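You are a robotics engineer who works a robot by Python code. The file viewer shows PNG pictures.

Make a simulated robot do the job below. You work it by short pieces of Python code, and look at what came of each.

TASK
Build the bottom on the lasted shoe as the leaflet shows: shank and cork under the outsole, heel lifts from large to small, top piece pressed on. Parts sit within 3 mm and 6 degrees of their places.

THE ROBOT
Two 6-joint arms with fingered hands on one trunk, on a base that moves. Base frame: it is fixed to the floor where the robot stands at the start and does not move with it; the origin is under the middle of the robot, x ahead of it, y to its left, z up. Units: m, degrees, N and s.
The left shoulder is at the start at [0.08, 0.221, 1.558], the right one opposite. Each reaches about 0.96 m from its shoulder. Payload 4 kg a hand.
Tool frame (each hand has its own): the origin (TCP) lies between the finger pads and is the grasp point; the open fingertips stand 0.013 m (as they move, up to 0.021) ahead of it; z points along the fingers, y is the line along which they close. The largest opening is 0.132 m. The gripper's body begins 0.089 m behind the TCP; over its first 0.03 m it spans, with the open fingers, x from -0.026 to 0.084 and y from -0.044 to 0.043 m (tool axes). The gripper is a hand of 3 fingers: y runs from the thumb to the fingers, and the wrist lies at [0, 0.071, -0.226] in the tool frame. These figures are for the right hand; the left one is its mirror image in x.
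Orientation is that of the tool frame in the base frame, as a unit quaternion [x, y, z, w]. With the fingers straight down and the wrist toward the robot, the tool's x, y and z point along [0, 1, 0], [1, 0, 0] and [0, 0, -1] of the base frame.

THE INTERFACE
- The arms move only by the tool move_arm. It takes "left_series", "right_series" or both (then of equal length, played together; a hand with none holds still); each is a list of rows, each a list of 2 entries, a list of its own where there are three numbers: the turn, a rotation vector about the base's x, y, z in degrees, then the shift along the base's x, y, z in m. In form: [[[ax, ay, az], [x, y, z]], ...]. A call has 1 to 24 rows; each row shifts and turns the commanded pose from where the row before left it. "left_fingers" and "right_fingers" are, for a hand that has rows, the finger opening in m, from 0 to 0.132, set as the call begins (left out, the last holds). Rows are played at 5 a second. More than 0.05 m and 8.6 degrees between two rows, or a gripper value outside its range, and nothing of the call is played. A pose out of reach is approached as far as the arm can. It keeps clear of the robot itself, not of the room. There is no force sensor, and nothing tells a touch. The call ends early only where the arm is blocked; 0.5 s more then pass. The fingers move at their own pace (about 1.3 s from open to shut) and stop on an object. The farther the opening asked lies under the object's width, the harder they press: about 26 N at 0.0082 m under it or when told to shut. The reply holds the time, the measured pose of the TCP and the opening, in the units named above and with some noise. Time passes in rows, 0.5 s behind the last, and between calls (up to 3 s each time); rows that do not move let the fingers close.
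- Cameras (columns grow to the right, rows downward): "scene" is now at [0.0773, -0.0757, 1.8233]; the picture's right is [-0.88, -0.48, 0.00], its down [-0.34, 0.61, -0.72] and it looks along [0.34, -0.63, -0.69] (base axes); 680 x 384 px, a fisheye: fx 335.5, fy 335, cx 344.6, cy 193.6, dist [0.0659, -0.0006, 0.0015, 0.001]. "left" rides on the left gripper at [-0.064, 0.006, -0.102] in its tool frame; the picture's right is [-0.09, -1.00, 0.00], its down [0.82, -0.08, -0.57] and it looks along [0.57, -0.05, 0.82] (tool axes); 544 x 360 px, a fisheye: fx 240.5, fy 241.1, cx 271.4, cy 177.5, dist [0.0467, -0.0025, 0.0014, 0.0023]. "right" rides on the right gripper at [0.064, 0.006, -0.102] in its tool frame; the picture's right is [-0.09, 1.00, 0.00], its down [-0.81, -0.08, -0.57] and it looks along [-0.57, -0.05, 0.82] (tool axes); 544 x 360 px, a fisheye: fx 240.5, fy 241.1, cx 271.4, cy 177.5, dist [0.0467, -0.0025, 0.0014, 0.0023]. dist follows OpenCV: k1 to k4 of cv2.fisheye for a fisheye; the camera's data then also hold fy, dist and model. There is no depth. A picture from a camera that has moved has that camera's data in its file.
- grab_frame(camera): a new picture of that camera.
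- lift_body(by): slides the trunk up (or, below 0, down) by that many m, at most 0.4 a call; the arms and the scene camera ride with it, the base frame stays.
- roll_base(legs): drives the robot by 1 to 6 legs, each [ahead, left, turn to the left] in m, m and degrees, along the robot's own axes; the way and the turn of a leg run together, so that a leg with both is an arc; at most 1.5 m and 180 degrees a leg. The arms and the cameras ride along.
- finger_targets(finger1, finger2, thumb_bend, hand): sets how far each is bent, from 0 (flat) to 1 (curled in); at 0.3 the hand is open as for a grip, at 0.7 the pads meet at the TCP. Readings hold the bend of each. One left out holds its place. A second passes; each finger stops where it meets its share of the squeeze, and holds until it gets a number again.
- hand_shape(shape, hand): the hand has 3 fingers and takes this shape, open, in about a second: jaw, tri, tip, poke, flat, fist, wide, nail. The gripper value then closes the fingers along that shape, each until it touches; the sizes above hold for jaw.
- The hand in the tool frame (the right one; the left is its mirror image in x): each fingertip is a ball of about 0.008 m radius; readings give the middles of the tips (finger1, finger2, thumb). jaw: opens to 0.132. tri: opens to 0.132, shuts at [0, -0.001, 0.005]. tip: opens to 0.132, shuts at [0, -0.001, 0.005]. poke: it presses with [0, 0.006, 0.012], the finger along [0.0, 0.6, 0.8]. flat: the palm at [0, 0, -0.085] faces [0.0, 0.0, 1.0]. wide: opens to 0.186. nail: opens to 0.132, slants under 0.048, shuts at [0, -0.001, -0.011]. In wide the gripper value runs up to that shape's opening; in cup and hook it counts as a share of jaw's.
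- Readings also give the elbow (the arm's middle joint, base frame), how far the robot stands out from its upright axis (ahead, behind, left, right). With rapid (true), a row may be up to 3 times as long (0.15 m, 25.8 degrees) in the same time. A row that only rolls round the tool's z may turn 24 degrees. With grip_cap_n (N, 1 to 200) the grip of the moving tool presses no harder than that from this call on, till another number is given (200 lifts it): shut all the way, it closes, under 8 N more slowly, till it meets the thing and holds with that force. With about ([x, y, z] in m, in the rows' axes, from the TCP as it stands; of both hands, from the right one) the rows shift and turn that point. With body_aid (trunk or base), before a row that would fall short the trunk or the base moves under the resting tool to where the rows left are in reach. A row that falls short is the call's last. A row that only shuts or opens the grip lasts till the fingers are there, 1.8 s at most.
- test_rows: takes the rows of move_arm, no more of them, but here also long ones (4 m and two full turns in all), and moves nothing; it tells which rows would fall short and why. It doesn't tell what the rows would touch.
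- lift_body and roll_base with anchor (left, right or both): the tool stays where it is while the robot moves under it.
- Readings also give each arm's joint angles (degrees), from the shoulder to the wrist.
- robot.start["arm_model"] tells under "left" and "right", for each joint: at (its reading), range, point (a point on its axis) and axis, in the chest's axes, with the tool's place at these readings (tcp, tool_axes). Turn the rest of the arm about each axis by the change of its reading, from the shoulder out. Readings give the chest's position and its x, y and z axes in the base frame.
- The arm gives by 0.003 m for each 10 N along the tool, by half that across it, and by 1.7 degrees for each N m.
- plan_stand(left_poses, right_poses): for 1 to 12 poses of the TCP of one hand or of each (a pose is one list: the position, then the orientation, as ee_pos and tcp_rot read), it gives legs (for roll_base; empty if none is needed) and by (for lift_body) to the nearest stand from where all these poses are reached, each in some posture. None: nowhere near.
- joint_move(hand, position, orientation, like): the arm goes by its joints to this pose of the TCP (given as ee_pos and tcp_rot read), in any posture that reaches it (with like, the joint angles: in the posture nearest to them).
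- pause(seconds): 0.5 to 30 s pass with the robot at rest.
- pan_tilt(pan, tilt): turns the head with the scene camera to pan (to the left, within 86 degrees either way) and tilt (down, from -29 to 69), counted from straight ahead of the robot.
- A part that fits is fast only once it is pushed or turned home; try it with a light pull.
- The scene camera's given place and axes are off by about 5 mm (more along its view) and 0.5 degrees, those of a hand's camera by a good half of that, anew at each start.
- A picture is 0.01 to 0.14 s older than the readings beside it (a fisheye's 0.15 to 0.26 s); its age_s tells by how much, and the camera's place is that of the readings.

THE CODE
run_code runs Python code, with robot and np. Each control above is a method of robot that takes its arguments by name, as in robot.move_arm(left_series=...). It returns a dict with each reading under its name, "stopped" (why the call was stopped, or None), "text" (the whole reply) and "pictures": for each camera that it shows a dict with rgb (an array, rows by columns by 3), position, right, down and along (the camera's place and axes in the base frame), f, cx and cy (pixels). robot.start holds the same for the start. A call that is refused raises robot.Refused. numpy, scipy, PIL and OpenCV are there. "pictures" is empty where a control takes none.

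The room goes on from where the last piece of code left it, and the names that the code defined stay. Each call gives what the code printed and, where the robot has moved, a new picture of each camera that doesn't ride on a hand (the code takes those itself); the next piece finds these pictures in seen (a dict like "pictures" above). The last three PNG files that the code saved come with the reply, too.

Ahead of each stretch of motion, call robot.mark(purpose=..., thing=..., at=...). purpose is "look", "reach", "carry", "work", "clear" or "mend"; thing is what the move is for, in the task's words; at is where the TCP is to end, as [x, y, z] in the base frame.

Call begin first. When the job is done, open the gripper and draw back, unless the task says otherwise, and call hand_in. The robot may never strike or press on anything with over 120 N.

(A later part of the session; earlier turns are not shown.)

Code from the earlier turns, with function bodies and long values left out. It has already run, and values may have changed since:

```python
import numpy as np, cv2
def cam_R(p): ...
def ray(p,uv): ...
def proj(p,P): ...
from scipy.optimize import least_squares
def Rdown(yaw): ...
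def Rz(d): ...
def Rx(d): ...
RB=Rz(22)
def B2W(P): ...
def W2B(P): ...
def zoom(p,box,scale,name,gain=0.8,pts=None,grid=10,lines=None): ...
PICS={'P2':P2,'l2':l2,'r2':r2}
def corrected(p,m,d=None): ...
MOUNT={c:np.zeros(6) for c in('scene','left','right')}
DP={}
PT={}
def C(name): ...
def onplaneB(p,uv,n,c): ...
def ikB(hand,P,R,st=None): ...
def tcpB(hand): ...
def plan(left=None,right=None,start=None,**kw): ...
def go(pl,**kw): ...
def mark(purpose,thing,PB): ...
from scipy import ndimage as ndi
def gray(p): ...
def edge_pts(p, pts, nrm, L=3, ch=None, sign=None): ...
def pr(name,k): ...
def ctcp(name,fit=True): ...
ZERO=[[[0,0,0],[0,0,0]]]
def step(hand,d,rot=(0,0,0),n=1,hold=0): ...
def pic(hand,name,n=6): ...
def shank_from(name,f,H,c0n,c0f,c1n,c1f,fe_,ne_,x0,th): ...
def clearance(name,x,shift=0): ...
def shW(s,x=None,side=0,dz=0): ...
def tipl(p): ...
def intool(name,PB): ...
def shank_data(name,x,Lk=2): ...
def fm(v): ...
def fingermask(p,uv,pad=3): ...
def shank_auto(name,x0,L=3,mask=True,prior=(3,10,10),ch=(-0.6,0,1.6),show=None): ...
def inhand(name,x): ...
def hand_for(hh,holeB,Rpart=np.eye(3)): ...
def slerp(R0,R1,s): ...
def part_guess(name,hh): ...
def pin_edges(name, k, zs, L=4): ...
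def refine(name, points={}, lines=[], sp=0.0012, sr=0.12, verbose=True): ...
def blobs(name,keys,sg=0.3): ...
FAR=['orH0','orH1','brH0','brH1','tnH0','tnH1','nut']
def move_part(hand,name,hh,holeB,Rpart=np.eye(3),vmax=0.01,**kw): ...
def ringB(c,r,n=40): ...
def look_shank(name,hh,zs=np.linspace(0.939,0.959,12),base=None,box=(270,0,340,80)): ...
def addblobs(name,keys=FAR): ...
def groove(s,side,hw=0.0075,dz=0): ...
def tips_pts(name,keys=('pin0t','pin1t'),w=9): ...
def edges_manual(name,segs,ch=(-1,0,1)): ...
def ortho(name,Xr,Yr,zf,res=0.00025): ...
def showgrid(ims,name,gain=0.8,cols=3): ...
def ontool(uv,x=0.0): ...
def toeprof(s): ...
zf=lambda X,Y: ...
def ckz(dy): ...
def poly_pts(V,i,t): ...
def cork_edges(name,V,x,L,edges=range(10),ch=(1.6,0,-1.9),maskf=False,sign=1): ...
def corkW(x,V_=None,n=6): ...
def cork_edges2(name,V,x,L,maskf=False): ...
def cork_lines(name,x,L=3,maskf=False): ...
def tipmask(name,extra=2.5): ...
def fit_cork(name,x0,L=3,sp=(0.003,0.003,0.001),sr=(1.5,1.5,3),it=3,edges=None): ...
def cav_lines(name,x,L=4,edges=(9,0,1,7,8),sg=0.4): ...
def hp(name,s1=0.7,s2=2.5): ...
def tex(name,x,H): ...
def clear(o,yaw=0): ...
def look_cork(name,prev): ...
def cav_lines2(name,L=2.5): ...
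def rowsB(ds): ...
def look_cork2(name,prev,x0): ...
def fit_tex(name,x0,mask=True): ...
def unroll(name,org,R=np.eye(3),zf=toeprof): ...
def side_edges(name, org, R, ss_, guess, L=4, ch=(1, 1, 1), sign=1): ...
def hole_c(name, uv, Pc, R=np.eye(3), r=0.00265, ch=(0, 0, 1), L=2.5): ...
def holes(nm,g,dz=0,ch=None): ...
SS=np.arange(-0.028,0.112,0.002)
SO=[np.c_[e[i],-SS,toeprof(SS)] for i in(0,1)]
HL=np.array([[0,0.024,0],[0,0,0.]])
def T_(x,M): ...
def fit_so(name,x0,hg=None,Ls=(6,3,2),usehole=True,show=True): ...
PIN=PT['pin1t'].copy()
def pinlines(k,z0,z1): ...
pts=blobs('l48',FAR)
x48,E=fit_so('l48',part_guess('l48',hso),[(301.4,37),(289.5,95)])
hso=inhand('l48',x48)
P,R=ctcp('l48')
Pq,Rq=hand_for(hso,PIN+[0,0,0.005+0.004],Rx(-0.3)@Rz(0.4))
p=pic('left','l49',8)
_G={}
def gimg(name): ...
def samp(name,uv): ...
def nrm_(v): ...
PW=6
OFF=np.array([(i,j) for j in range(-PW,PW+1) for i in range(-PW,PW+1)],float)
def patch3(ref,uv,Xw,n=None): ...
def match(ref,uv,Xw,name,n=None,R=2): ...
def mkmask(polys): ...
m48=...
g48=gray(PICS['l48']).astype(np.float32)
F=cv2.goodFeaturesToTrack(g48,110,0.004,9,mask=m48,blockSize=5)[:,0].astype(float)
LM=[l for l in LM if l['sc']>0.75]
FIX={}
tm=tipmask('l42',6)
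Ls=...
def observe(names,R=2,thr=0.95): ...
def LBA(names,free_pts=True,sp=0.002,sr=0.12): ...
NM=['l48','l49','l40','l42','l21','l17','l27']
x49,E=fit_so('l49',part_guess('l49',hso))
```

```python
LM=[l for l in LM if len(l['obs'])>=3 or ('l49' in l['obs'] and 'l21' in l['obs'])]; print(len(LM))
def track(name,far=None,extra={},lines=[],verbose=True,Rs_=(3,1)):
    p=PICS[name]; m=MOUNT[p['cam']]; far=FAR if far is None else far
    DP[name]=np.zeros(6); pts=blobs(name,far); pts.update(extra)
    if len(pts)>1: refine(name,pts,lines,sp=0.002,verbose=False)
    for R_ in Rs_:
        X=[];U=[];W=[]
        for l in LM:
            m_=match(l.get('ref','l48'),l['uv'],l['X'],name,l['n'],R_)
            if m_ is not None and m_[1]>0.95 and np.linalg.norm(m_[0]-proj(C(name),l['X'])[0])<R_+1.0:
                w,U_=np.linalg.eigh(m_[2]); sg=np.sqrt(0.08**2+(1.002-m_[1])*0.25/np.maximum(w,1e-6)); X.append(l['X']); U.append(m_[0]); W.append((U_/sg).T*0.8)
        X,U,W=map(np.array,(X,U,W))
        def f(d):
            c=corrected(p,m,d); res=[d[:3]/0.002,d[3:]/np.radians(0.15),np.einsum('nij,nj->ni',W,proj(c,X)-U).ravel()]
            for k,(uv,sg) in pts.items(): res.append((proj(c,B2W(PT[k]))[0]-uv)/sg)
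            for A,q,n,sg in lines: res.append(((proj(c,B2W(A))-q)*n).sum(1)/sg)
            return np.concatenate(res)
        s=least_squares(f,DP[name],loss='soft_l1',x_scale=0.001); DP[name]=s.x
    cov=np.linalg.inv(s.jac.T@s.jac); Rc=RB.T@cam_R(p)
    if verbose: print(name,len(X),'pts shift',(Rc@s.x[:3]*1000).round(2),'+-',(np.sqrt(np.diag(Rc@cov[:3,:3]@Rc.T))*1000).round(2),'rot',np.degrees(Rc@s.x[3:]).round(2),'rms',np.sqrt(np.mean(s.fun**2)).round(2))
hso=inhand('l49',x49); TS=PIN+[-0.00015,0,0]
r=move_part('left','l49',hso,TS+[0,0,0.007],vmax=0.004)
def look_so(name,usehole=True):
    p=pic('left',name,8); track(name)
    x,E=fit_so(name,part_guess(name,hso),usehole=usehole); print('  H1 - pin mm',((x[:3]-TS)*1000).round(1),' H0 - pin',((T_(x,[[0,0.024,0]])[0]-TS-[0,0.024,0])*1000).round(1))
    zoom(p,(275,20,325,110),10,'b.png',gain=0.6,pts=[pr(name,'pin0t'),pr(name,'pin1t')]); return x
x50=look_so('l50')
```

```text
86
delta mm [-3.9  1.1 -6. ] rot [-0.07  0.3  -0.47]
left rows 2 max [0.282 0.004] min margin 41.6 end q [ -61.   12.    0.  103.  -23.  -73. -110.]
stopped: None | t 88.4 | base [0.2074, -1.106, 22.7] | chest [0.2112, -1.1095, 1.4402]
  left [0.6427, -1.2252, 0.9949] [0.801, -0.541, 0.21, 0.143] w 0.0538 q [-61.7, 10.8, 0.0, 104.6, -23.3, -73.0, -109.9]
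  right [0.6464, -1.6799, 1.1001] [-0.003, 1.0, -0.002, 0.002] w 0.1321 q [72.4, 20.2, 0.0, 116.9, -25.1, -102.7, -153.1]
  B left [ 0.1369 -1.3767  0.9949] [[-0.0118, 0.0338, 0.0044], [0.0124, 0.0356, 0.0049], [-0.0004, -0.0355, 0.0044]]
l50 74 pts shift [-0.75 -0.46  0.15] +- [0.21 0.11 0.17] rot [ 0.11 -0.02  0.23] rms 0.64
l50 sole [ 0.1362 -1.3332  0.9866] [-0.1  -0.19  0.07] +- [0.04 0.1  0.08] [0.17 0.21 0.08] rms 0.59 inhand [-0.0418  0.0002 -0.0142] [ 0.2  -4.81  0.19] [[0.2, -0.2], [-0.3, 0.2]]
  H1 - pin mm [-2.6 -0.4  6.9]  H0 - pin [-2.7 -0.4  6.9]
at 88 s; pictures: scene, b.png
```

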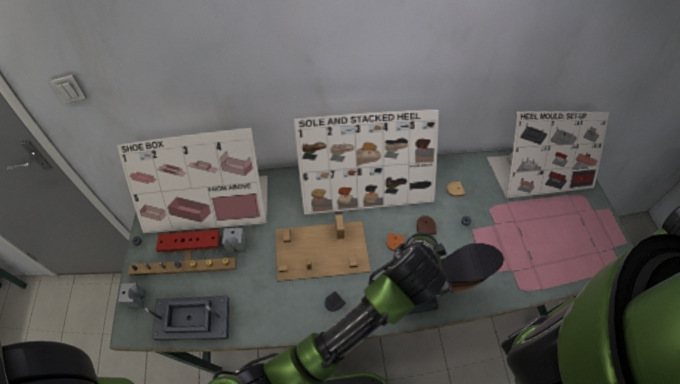

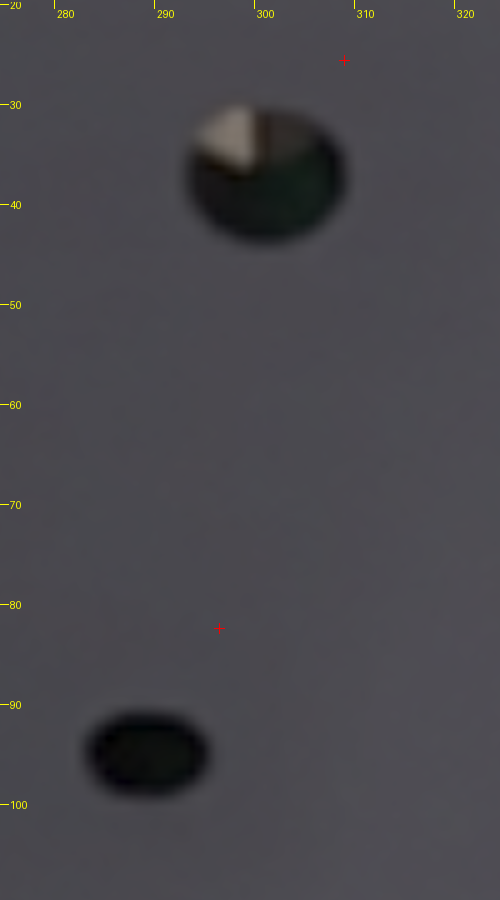

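```python
print(onplaneB(C('l50'),np.array([[299.7,33.]]),(0,0,1),0.9375))
r=go(step('left',(0.0022,0.0004,-0.0003),n=1))
x51=look_so('l51')
```

```text
[[ 0.142  -1.336   0.9375]]
stopped: None | t 89.2 | base [0.2074, -1.106, 22.7] | chest [0.2114, -1.1095, 1.4402]
  left [0.6427, -1.2238, 0.9929] [0.802, -0.541, 0.209, 0.144] w 0.0537 q [-61.5, 10.8, 0.0, 104.5, -23.2, -72.8, -110.0]
  right [0.6466, -1.68, 1.1] [-0.003, 1.0, -0.002, 0.002] w 0.1321 q [72.4, 20.2, 0.0, 116.8, -25.1, -102.7, -153.1]
  B left [ 0.1375 -1.3754  0.9929] [[-0.0118, 0.0338, 0.0044], [0.0124, 0.0356, 0.0049], [-0.0004, -0.0355, 0.0044]]
l51 74 pts shift [-0.22  0.16 -0.78] +- [0.21 0.1  0.17] rot [ 0.01 -0.1   0.09] rms 0.62
l51 sole [ 0.1375 -1.3315  0.9846] [ 0.62 -0.17 -0.05] +- [0.04 0.11 0.08] [0.17 0.19 0.07] rms 0.63 inhand [-0.0416  0.0002 -0.0147] [ 0.24 -5.59  0.22] [[0.1, -0.3], [-0.3, 0.3]]
  H1 - pin mm [-1.2  1.3  4.9]  H0 - pin [-1.2  1.3  5.2]
at 89 s; pictures: scene, b.png
```

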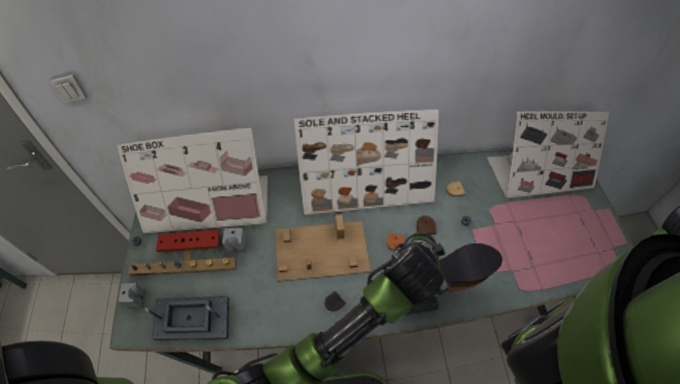

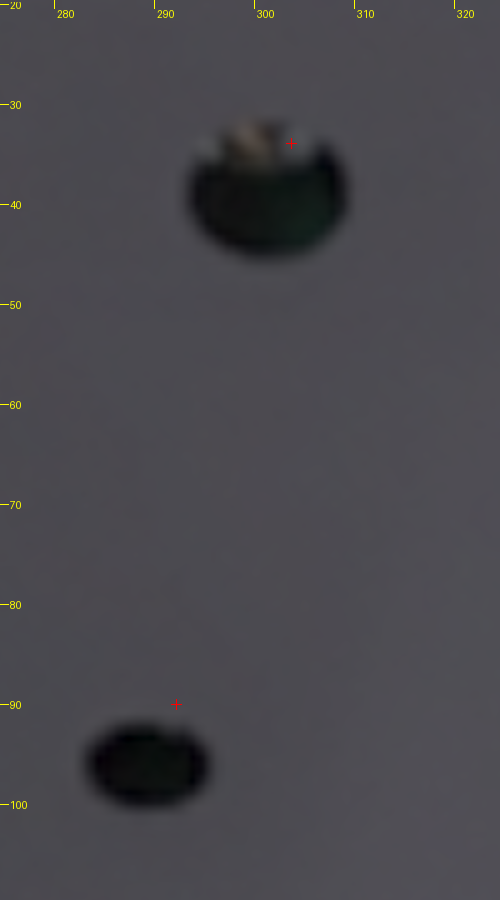

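```python
hso=inhand('l51',x51)
r=go(step('left',(0.0011,-0.0011,0.0),n=1))
x52=look_so('l52')
```

```text
stopped: None | t 89.8 | base [0.2074, -1.106, 22.7] | chest [0.2113, -1.1095, 1.4402]
  left [0.6454, -1.2239, 0.9928] [0.802, -0.541, 0.209, 0.144] w 0.0537 q [-61.4, 11.0, 0.0, 104.3, -23.1, -72.7, -110.0]
  right [0.6465, -1.68, 1.1] [-0.003, 1.0, -0.002, 0.002] w 0.1321 q [72.4, 20.2, 0.0, 116.8, -25.1, -102.7, -153.1]
  B left [ 0.1399 -1.3766  0.9928] [[-0.0118, 0.0338, 0.0044], [0.0124, 0.0356, 0.0049], [-0.0004, -0.0355, 0.0044]]
l52 72 pts shift [-2.26  1.29 -0.39] +- [0.22 0.1  0.17] rot [ 0.03 -0.08  0.11] rms 0.67
l52 sole [ 0.1377 -1.3315  0.9844] [ 0.43 -0.24 -0.04] +- [0.04 0.11 0.08] [0.17 0.19 0.07] rms 0.59 inhand [-0.0416  0.0002 -0.0146] [ 0.31 -5.43  0.25] [[0.1, -0.3], [-0.4, 0.2]]
  H1 - pin mm [-1.   1.3  4.7]  H0 - pin [-1.   1.3  4.9]
at 90 s; pictures: scene, b.png
```

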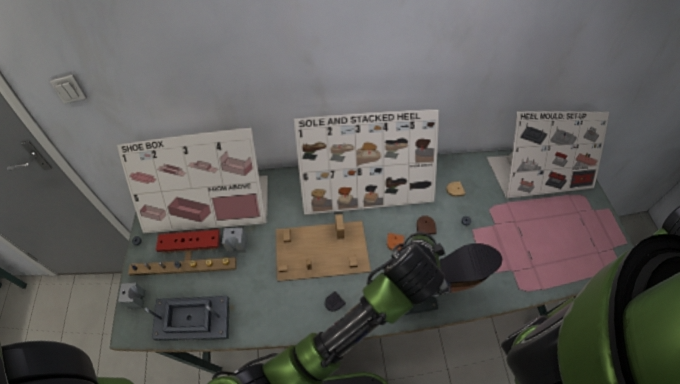

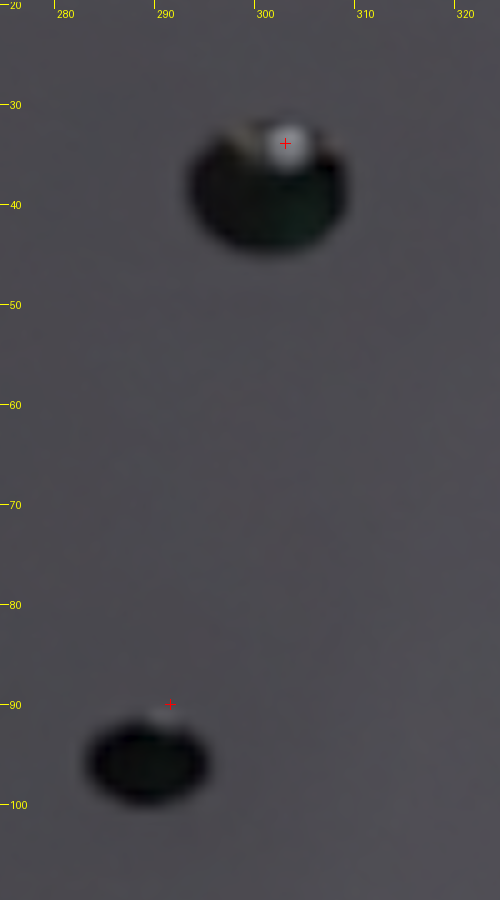

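```python
r=go({'left_series':rowsB([(0.3,-0.6,-1.5),(0,0,-2.5)])})
x53=look_so('l53')
```

```text
stopped: None | t 90.6 | base [0.2074, -1.106, 22.7] | chest [0.2112, -1.1094, 1.4402]
  left [0.6453, -1.2242, 0.9889] [0.803, -0.54, 0.208, 0.143] w 0.0536 q [-61.4, 11.0, 0.0, 103.6, -23.2, -72.3, -109.8]
  right [0.6464, -1.6799, 1.1001] [-0.003, 1.0, -0.002, 0.002] w 0.1321 q [72.4, 20.2, 0.0, 116.8, -25.1, -102.7, -153.1]
  B left [ 0.1397 -1.3768  0.9889] [[-0.0118, 0.0338, 0.0044], [0.0124, 0.0356, 0.0049], [-0.0004, -0.0355, 0.0044]]
l53 73 pts shift [-0.6  -0.59 -0.16] +- [0.22 0.11 0.17] rot [-0.13 -0.13  0.02] rms 0.65
l53 sole [ 0.139  -1.3332  0.9835] [ 2.94 -0.18  0.03] +- [0.04 0.1  0.07] [0.16 0.18 0.07] rms 0.63 inhand [-0.0408  0.0003 -0.0163] [ 0.31 -7.91  0.16] [[0.1, -0.2], [-0.4, 0.2]]
  H1 - pin mm [ 0.2 -0.4  3.8]  H0 - pin [ 0.1 -0.4  5. ]
at 91 s; pictures: scene, b.png
```

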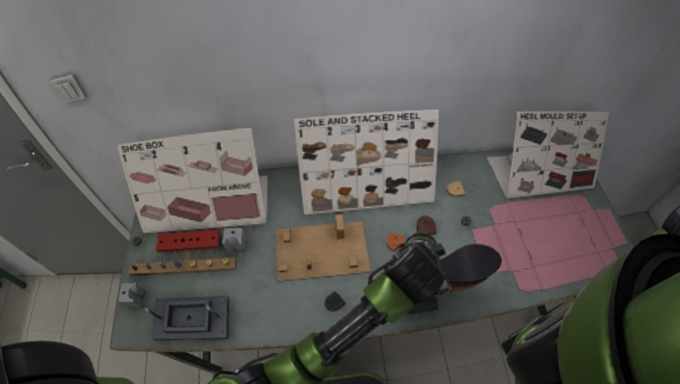

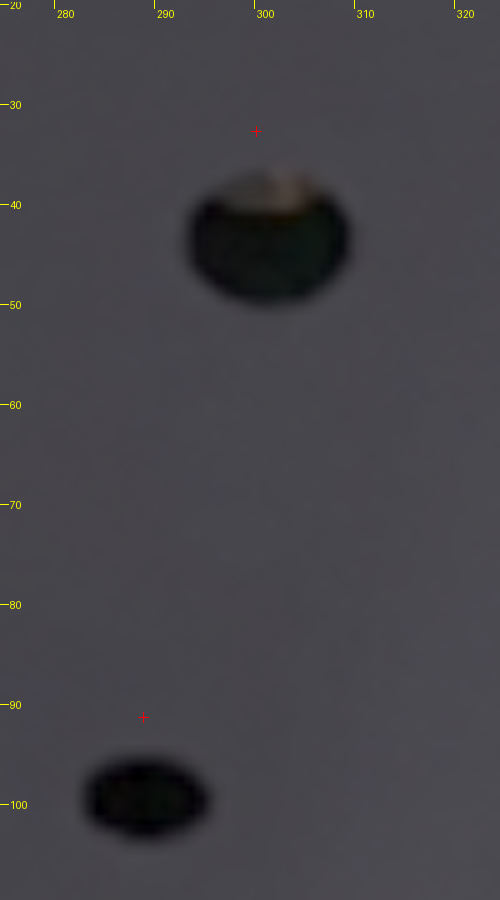

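```python
hso=inhand('l53',x53)
r=move_part('left','l53',hso,TS+[0,0,0.0025],Rx(-0.3),vmax=0.0025)
x54=look_so('l54')
```

```text
delta mm [-0.2  0.8  1.1] rot [-3.24  0.18 -0.03]
left rows 1 max [3.25  0.001] min margin 42.9 end q [ -60.   10.    0.  104.  -22.  -69. -109.]
stopped: None | t 91.4 | base [0.2074, -1.106, 22.7] | chest [0.2112, -1.1102, 1.4405]
  left [0.6438, -1.223, 0.9919] [0.797, -0.536, 0.23, 0.158] w 0.0536 q [-60.7, 9.3, 0.0, 105.0, -21.8, -69.5, -108.6]
  right [0.6463, -1.6798, 1.1002] [-0.003, 1.0, -0.002, 0.002] w 0.1321 q [72.4, 20.2, 0.0, 116.8, -25.1, -102.7, -153.1]
  B left [ 0.1388 -1.3751  0.9919] [[-0.0118, 0.0338, 0.0044], [0.0124, 0.0356, 0.0049], [-0.0004, -0.0355, 0.0044]]
l54 66 pts shift [ 0.32 -0.15 -1.66] +- [0.24 0.12 0.19] rot [ 0.17 -0.    0.06] rms 0.66
l54 sole [ 0.1384 -1.3322  0.9799] [-2.15 -0.4   0.18] +- [0.05 0.11 0.08] [0.17 0.22 0.09] rms 0.8 inhand [-0.0418  0.0004 -0.0149] [ 0.72 -5.69  0.23] [[0.2, 0.3], [1.3, -0.3]]
  H1 - pin mm [-0.4  0.6  0.2]  H0 - pin [-0.5  0.6 -0.7]
at 91 s; pictures: scene, b.png
```

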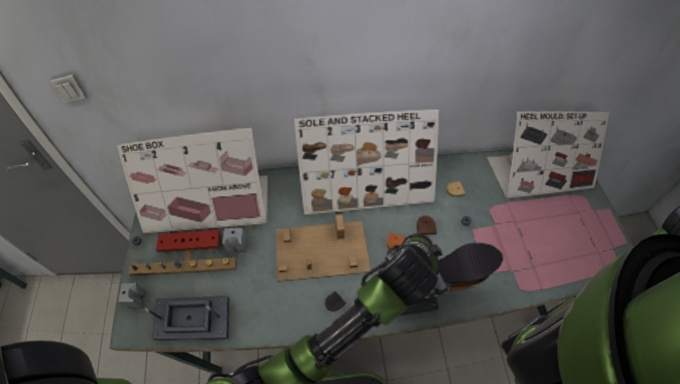

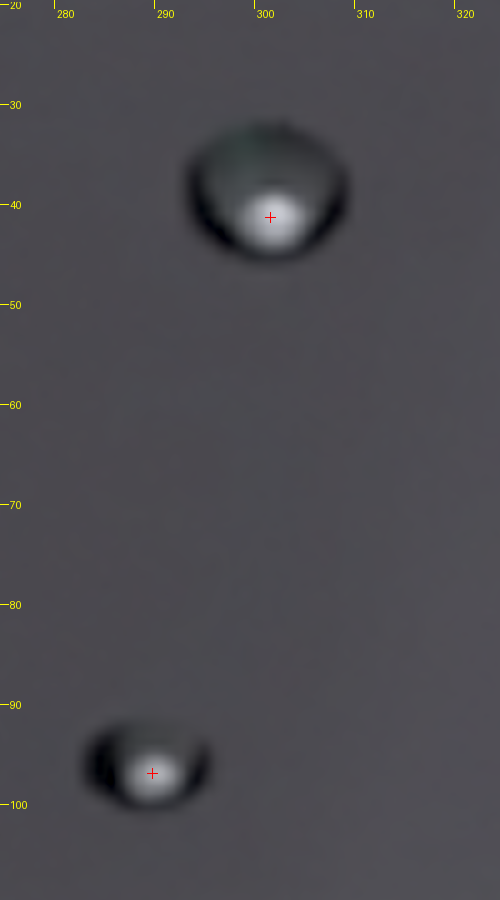

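```python
hso=inhand('l54',x54)
r=move_part('left','l54',hso,TS+[0,0,-0.018],Rx(-1.5),vmax=0.005)
x55=look_so('l55',usehole=False)
zoom(PICS['l55'],(160,0,420,280),4,'a.png',gain=0.6,lines=[proj(C('l55'),B2W(T_(x55,A))) for A in SO],pts=proj(C('l55'),B2W(T_(x55,HL))))
```

```text
delta mm [  0.3  -0.7 -18.7] rot [ 0.65  0.4  -0.18]
left rows 4 max [0.262 0.006] min margin 42.9 end q [ -60.    9.    0.  101.  -22.  -67. -108.]
stopped: None | t 92.6 | base [0.2074, -1.106, 22.7] | chest [0.2107, -1.1102, 1.4406]
  left [0.6447, -1.2237, 0.9748] [0.798, -0.535, 0.225, 0.161] w 0.0525 q [-60.6, 9.2, 0.0, 102.5, -21.8, -67.8, -107.8]
  right [0.6461, -1.6799, 1.1003] [-0.003, 1.0, -0.002, 0.002] w 0.1321 q [72.4, 20.2, 0.0, 116.8, -25.1, -102.6, -153.1]
  B left [ 0.1393 -1.3761  0.9748] [[-0.0117, 0.0337, 0.005], [0.0124, 0.0356, 0.0049], [-0.0004, -0.0355, 0.0044]]
l55 69 pts shift [-0.09 -0.81 -0.03] +- [0.25 0.11 0.21] rot [0.22 0.08 0.03] rms 0.73
l55 sole [ 0.1388 -1.3321  0.975 ] [ 9.12  3.32 -0.69] +- [0.07 0.23 0.09] [0.17 0.26 0.1 ] rms 0.74 inhand [-0.0372  0.0003 -0.0246] [ -2.39 -16.55  -0.48] None
  H1 - pin mm [ 0.   0.7 -4.7]  H0 - pin [ 0.4  0.4 -0.9]
at 93 s; pictures: scene, b.png, a.png
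```

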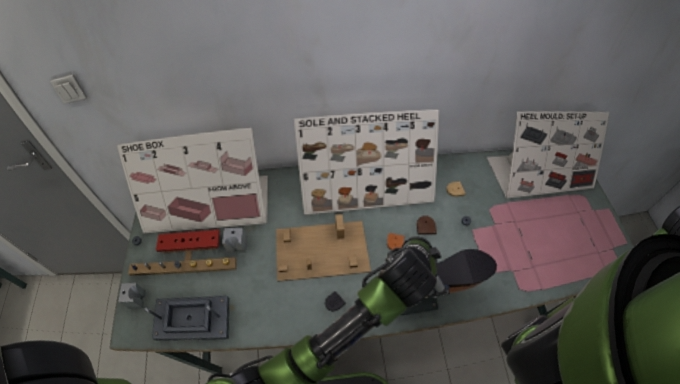

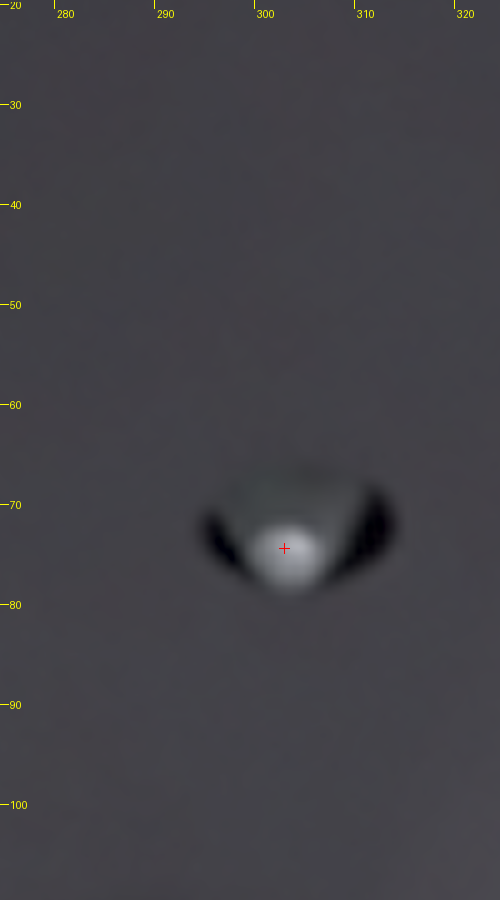

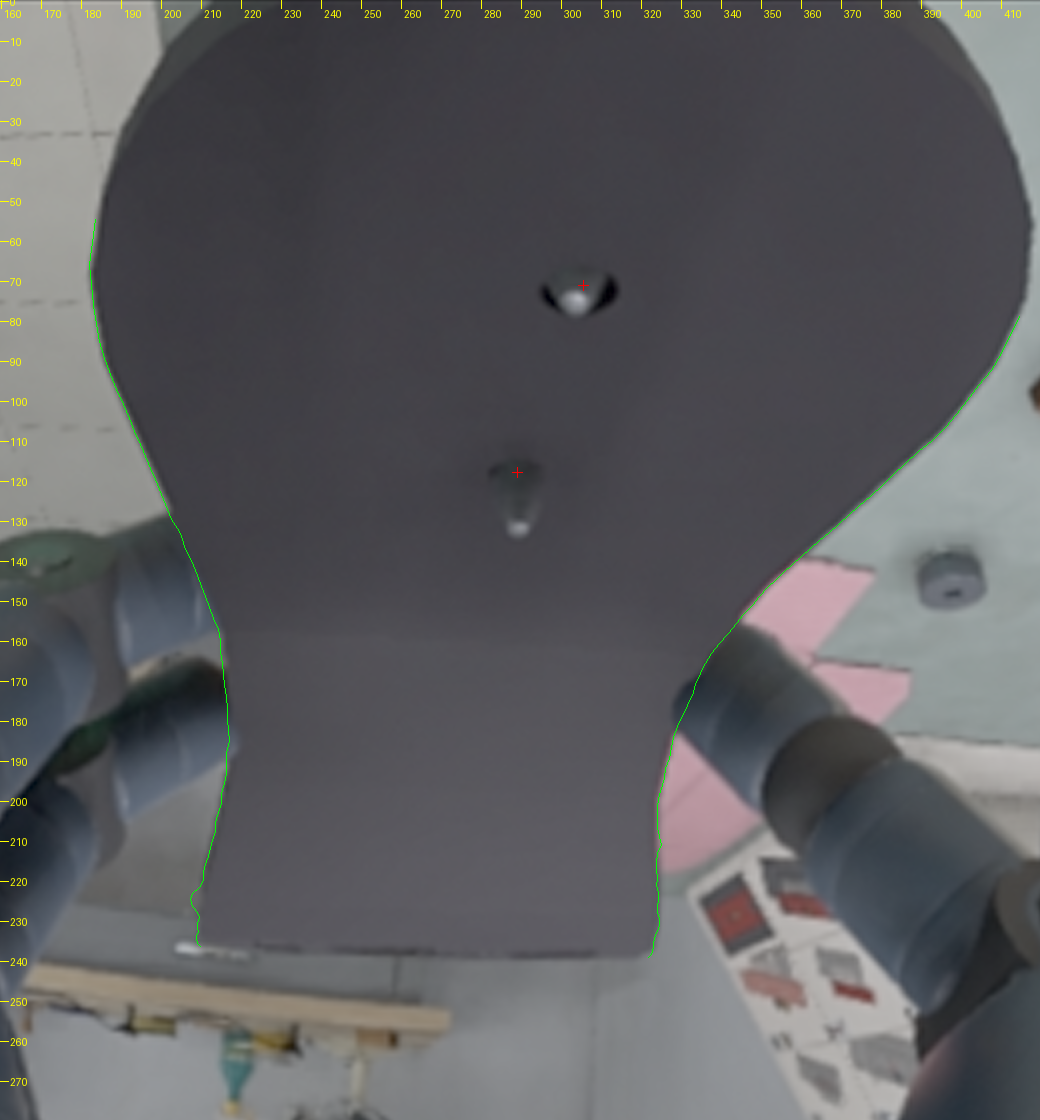

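```python
P0,R0=tcpB('left')
mark('clear','outsole',P0+[0,0.02,0.045])
Rh=Rx(-20)@Rdown(180)
pl=plan(left=[(P0+[0,0.004,0.014],R0),(P0+[0,0.02,0.045],Rh)],vmax=0.014)
pl['left_series']=ZERO*2+pl['left_series']
r=go(pl,left_fingers=0.076)
p=pic('left','l56',8); track('l56')
x56,E=fit_so('l56',x55,usehole=False)
zoom(p,(0,0,544,360),2.5,'a.png',gain=0.7,lines=[proj(C('l56'),B2W(T_(x56,A))) for A in SO],pts=proj(C('l56'),B2W(T_(x56,HL))))
```

```text
left rows 4 max [6.337 0.017] min margin 30.8 end q [ -62.   15.    0.  105.  -26.  -84. -118.]
stopped: None | t 95.3 | base [0.2074, -1.106, 22.7] | chest [0.2114, -1.1106, 1.4405]
  left [0.6384, -1.2062, 1.0173] [0.815, -0.553, 0.144, 0.096] w 0.0758 q [-62.3, 14.9, 0.0, 105.8, -26.2, -84.4, -117.4]
  right [0.6463, -1.6798, 1.1003] [-0.003, 1.0, -0.002, 0.002] w 0.1321 q [72.4, 20.2, 0.0, 116.9, -25.2, -102.7, -153.1]
  B left [ 0.1401 -1.3575  1.0173] [[-0.0121, 0.0465, 0.0054], [0.0125, 0.0463, 0.006], [0.0, -0.047, 0.0048]]
l56 78 pts shift [-0.57  0.09 -1.88] +- [0.2  0.12 0.18] rot [-0.26  0.09  0.09] rms 0.74
l56 sole [ 0.1386 -1.3319  0.9753] [ 9.08  2.43 -0.47] +- [0.06 0.26 0.18] [0.32 0.34 0.1 ] rms 0.55 inhand [-0.0379  0.0009  0.0292] [-2.41 -4.83 -0.64] None
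at 95 s; pictures: scene, a.png
```

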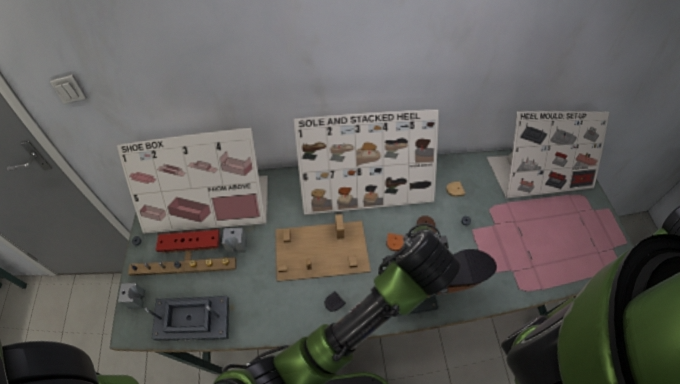

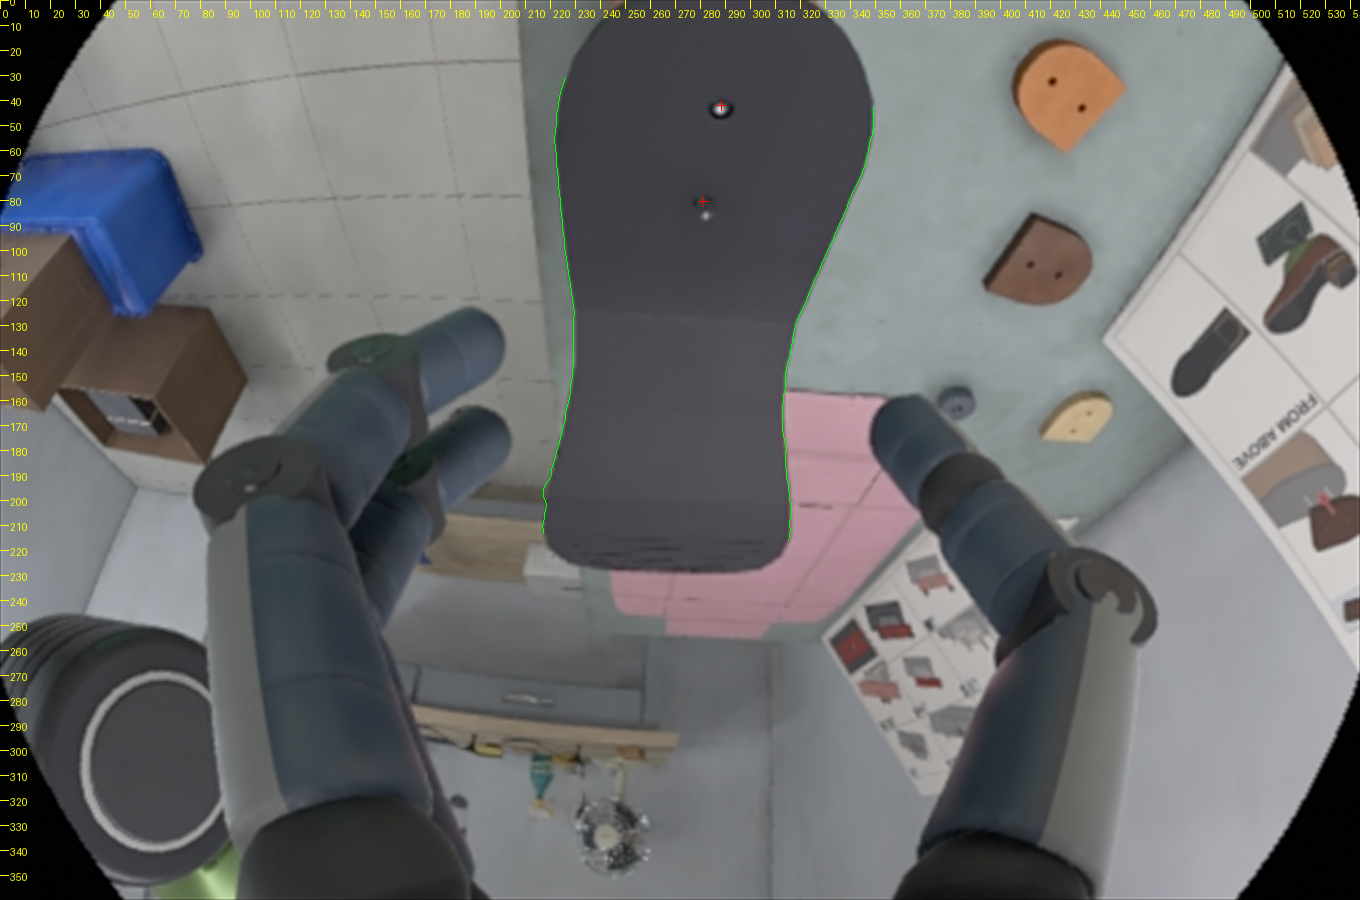

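```python
mark('work','outsole',(0.139,-1.306,0.956))
P,R=ctcp('l56'); Rv=Rdown(180)
print(ikB('left',np.array([0.139,-1.306,0.956]),Rv))
r=go(plan(left=[((0.139,-1.322,1.014),Rx(-5)@Rv),((0.139,-1.306,1.001),Rv)],start={'left':(P,R)},vmax=0.02),left_fingers=0.017)
def look_so2(name,x0):
    p=pic('left',name,8); track(name); x,E=fit_so(name,x0,usehole=False)
    print('  tcp',ctcp(name)[0],'H1 - pin mm',((x[:3]-TS)*1000).round(1),' H0 - pin',((T_(x,[[0,0.024,0]])[0]-TS-[0,0.024,0])*1000).round(1))
    zoom(p,(140,40,420,300),4,'a.png',gain=0.6,lines=[proj(C(name),B2W(T_(x,A))) for A in SO],pts=np.vstack([proj(C(name),B2W(T_(x,HL))),pr(name,'pin0t'),pr(name,'pin1t')])); return x
x57=look_so2('l57',x56)
```

```text
([-63.0, 16.0, 0.0, 95.0, -35.0, -90.0, -124.0], np.float64(24.9))
left rows 4 max [7.618 0.018] min margin 19.2 end q [ -63.   18.    0.  100.  -35.  -96. -128.]
stopped: None | t 96.6 | base [0.2074, -1.106, 22.7] | chest [0.2115, -1.1107, 1.4405]
  left [0.6162, -1.1581, 1.0022] [0.828, -0.56, -0.005, -0.001] w 0.0169 q [-63.9, 18.1, 0.0, 101.0, -35.4, -97.1, -128.6]
  right [0.6464, -1.6799, 1.1001] [-0.003, 1.0, -0.002, 0.002] w 0.1321 q [72.4, 20.2, 0.0, 116.9, -25.1, -102.7, -153.1]
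  B left [ 0.1375 -1.3046  1.0022] [[-0.0118, 0.017, 0.0049], [0.0121, 0.0169, 0.0048], [-0.0003, -0.0159, 0.0035]]
l57 54 pts shift [-0.25 -0.37 -1.48] +- [0.26 0.27 0.3 ] rot [-0.16 -0.05  0.06] rms 2.55
l57 sole [ 0.1384 -1.3306  0.9748] [ 8.53  1.51 -0.14] +- [0.15 0.36 0.46] [0.6  0.53 0.2 ] rms 0.67 inhand [ 0.026  -0.0004  0.0262] [-1.38 16.25 -0.25] None
  tcp [ 0.1381 -1.3048  1.0012] H1 - pin mm [-0.4  2.2 -4.9]  H0 - pin [-0.3  1.9 -1.3]
at 97 s; pictures: scene, a.png
```

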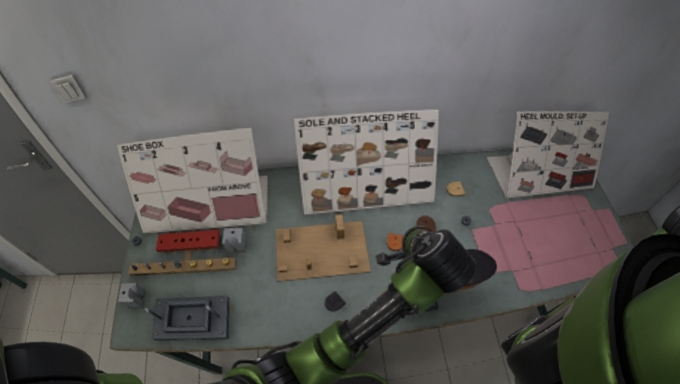

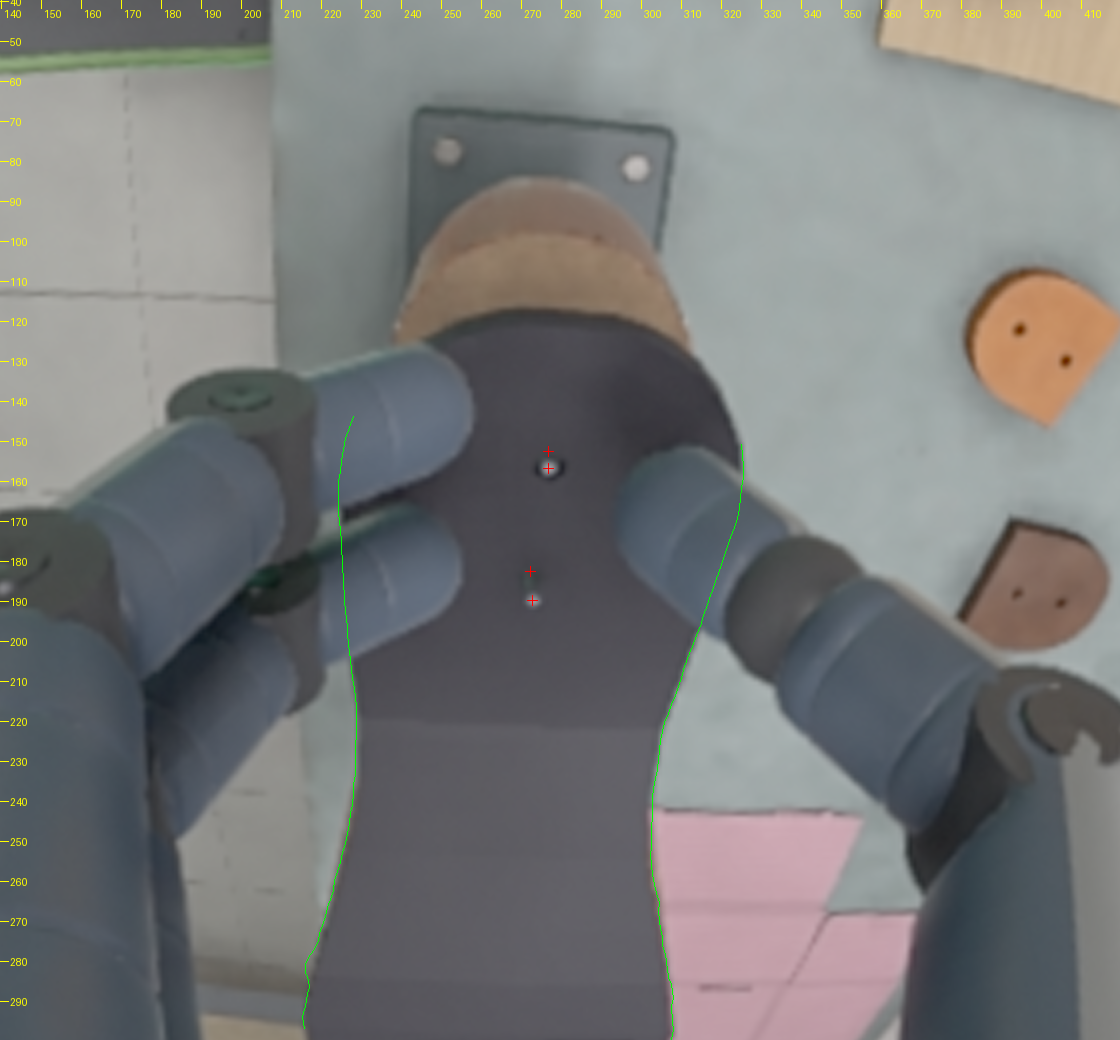

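```python
r=go({'left_series':rowsB([(0.6,-1.2,-3.5),(0,0,-3.2),(0,0,-3.2),(0,0,-3.2)])})
x58=look_so2('l58',x56+[0,0,-0.004,-0.03,0,0])
```

```text
stopped: None | t 98.0 | base [0.2074, -1.106, 22.7] | chest [0.2112, -1.1113, 1.4409]
  left [0.6191, -1.1596, 0.9894] [0.828, -0.56, -0.005, -0.001] w 0.0171 q [-63.9, 17.8, 0.0, 99.1, -35.3, -95.3, -127.4]
  right [0.6465, -1.68, 1.1] [-0.003, 1.0, -0.002, 0.002] w 0.1321 q [72.4, 20.2, 0.0, 116.9, -25.2, -102.7, -153.1]
  B left [ 0.1396 -1.3071  0.9894] [[-0.0121, 0.0161, 0.0053], [0.0119, 0.0161, 0.0052], [0.0008, -0.0182, 0.004]]
l58 57 pts shift [ 0.31 -0.53 -0.71] +- [0.24 0.23 0.28] rot [ 0.03 -0.02  0.1 ] rms 2.02
l58 sole [ 0.1393 -1.3314  0.9689] [ 5.99  0.08 -1.92] +- [0.22 0.42 0.59] [0.66 0.74 0.3 ] rms 0.73 inhand [0.0243 0.0003 0.0196] [-0.31 18.97  1.82] None
  tcp [ 0.1397 -1.3073  0.9887] H1 - pin mm [  0.5   1.4 -10.8]  H0 - pin [ 1.3  1.3 -8.3]
at 98 s; pictures: scene, a.png
```

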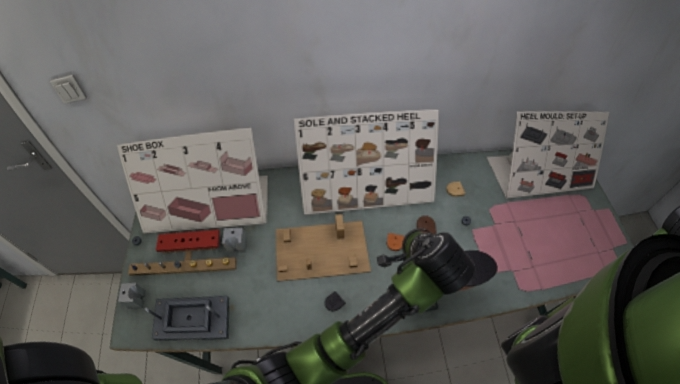

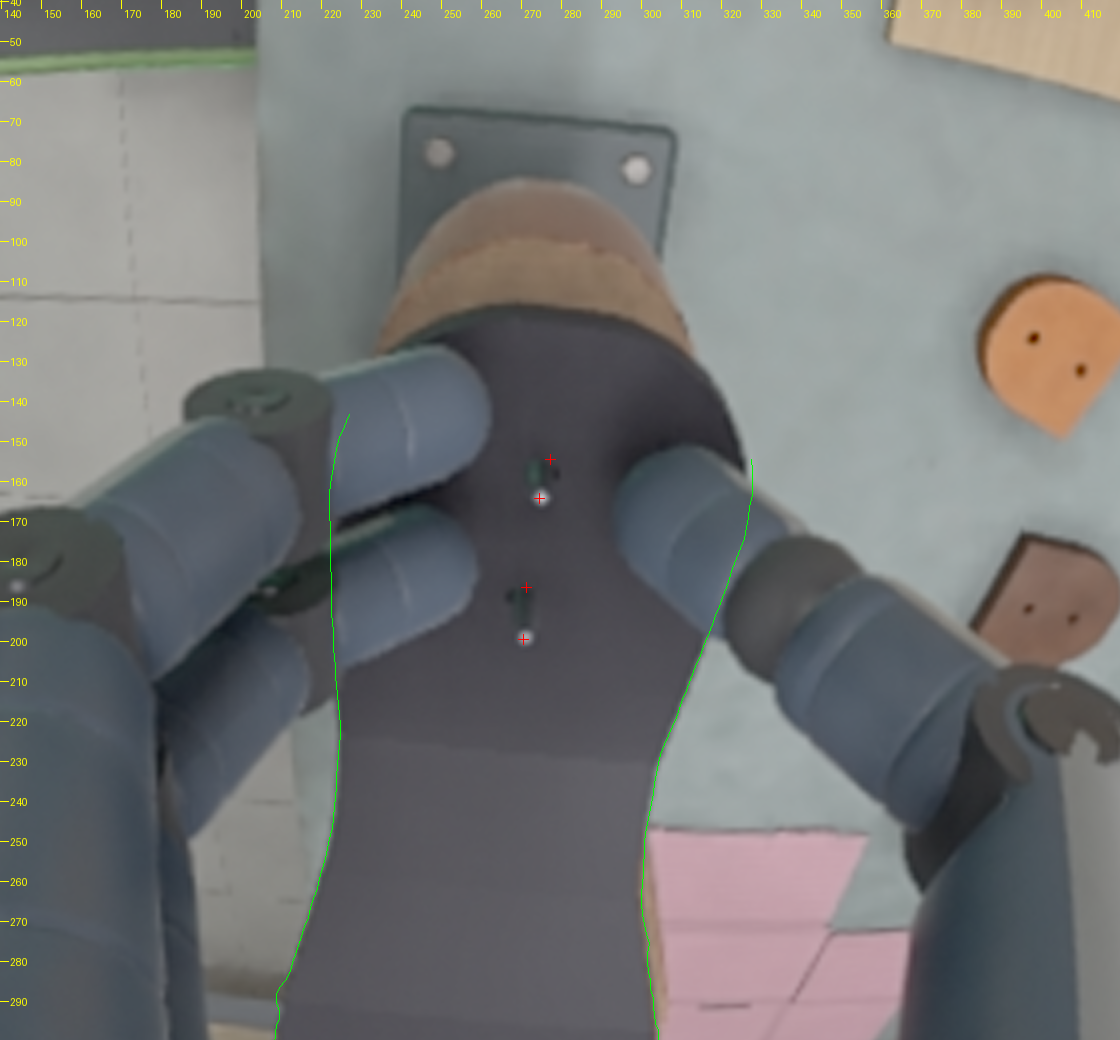

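```python
rows=rowsB([(0,0,-4.8)]*5)
for q in rows: q[0]=[0,0,0.3]
r=go({'left_series':rows})
x59=look_so2('l59',np.r_[0.139,-1.3325,0.948,0.03,0,0])
```

```text
stopped: None | t 99.6 | base [0.2074, -1.106, 22.7] | chest [0.2113, -1.1112, 1.4409]
  left [0.6193, -1.1592, 0.9632] [0.837, -0.548, -0.003, -0.002] w 0.0171 q [-64.0, 16.8, 0.0, 96.2, -35.8, -92.9, -123.7]
  right [0.6464, -1.6799, 1.1001] [-0.003, 1.0, -0.002, 0.002] w 0.1321 q [72.4, 20.2, 0.0, 116.9, -25.2, -102.7, -153.1]
  B left [ 0.14   -1.3068  0.9632] [[-0.0121, 0.0161, 0.0053], [0.0119, 0.0161, 0.0052], [0.0008, -0.0182, 0.004]]
l59 54 pts shift [-0.06 -0.17  0.57] +- [0.28 0.27 0.33] rot [-0.16 -0.04 -0.24] rms 2.36
l59 sole [ 0.1366 -1.3314  0.9462] [ 2.22 -3.81  0.88] +- [0.28 0.4  0.59] [0.76 0.95 0.42] rms 1.0 inhand [0.0243 0.0042 0.0182] [ 3.63 22.49  1.25] None
  tcp [ 0.1402 -1.3072  0.9645] H1 - pin mm [ -2.2   1.3 -33.4]  H0 - pin [ -2.6   1.3 -32.5]
at 100 s; pictures: scene, a.png
```

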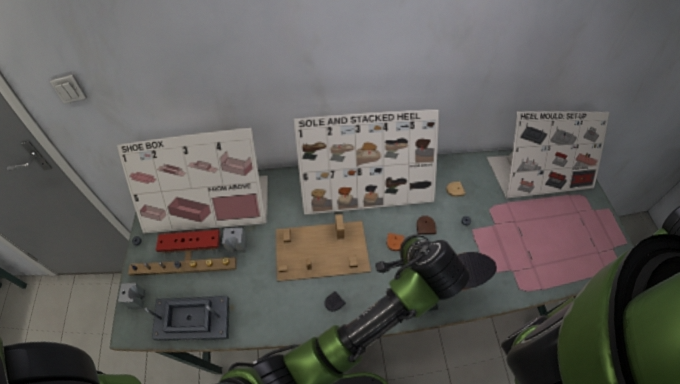

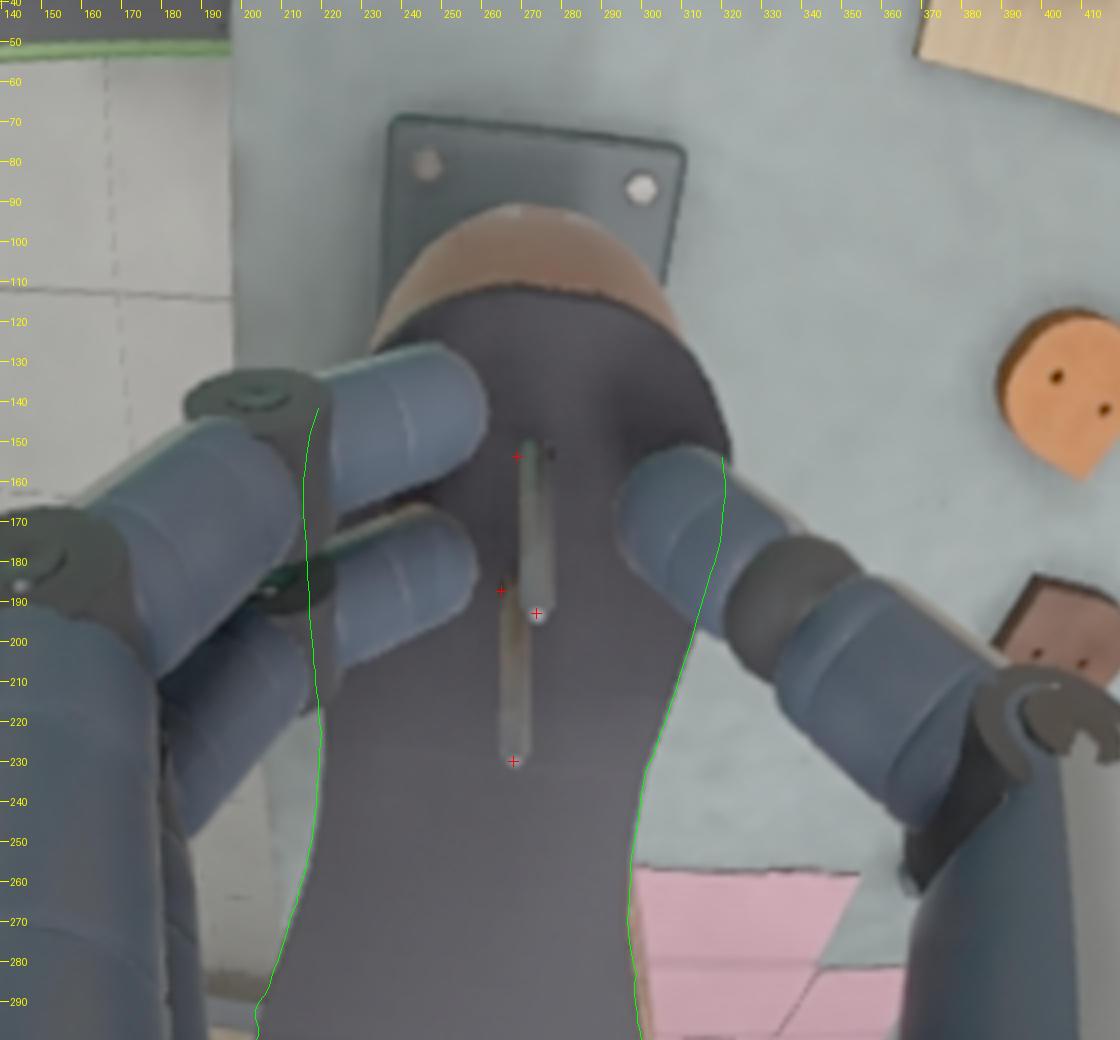

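```python
def fit_so2(name,x0,smin=0.03,show=True,smax=0.2):
    c=C(name); x=x0.copy()
    for L in(5,3,2):
        E=[]
        for i in(0,1):
            uv=proj(c,B2W(T_(x,SO[i]))); d=np.gradient(ndi.gaussian_filter1d(uv,1.5,axis=0,mode='nearest'),axis=0); d/=np.linalg.norm(d,axis=1)[:,None]; n=np.c_[d[:,1],-d[:,0]]; n*=np.sign(n[:,:1])*(1 if i else -1)
            q,st=edge_pts(PICS[name],uv,n,L,ch=(1,0,0),sign=1); ok=(st>5)&(SS>smin)&(SS<smax)&(uv[:,1]>3)&(uv[:,1]<357); E.append((SO[i][ok],q[ok],n[ok]))
        f=lambda x:np.concatenate([((proj(c,B2W(T_(x,A)))-q)*n).sum(1)/0.6 for A,q,n in E]+[(x[:2]-TS[:2])/0.0003,(x[2:]-x0[2:])/np.array([0.005,0.03,0.015,0.1])])
        s=least_squares(f,x,x_scale=0.001,loss='soft_l1'); x=s.x
    sd=np.sqrt(np.diag(np.linalg.inv(s.jac.T@s.jac)))
    print(name,'sole',x[:3].round(4),np.degrees(x[3:]).round(2),'+-',(sd[:3]*1000).round(2),np.degrees(sd[3:]).round(2),'rms',np.sqrt(np.mean(s.fun[:-6]**2)).round(2))
    return x,E
x58,_=fit_so2('l58',np.r_[TS[:2],0.969,0.1,0,-0.03])
x59,E=fit_so2('l59',np.r_[TS[:2],0.948,0.03,0,-0.02])
zoom(PICS['l59'],(170,130,370,360),5,'a.png',gain=0.6,lines=[proj(C('l59'),B2W(T_(x59,A))) for A in SO],pts=proj(C('l59'),B2W(T_(x59,HL))))
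sp_=pic('scene','P9',6); zoom(sp_,(380,220,520,330),9,'b.png')
```

```text
l58 sole [ 0.1388 -1.3317  0.9691] [ 6.12 -0.47 -1.45] +- [0.22 0.41 0.88] [0.75 0.63 0.27] rms 0.58
l59 sole [ 0.1386 -1.3325  0.9425] [-1.34 -0.12 -1.55] +- [0.23 0.33 0.82] [0.68 0.61 0.31] rms 0.63
at 100 s; pictures: a.png, b.png
```

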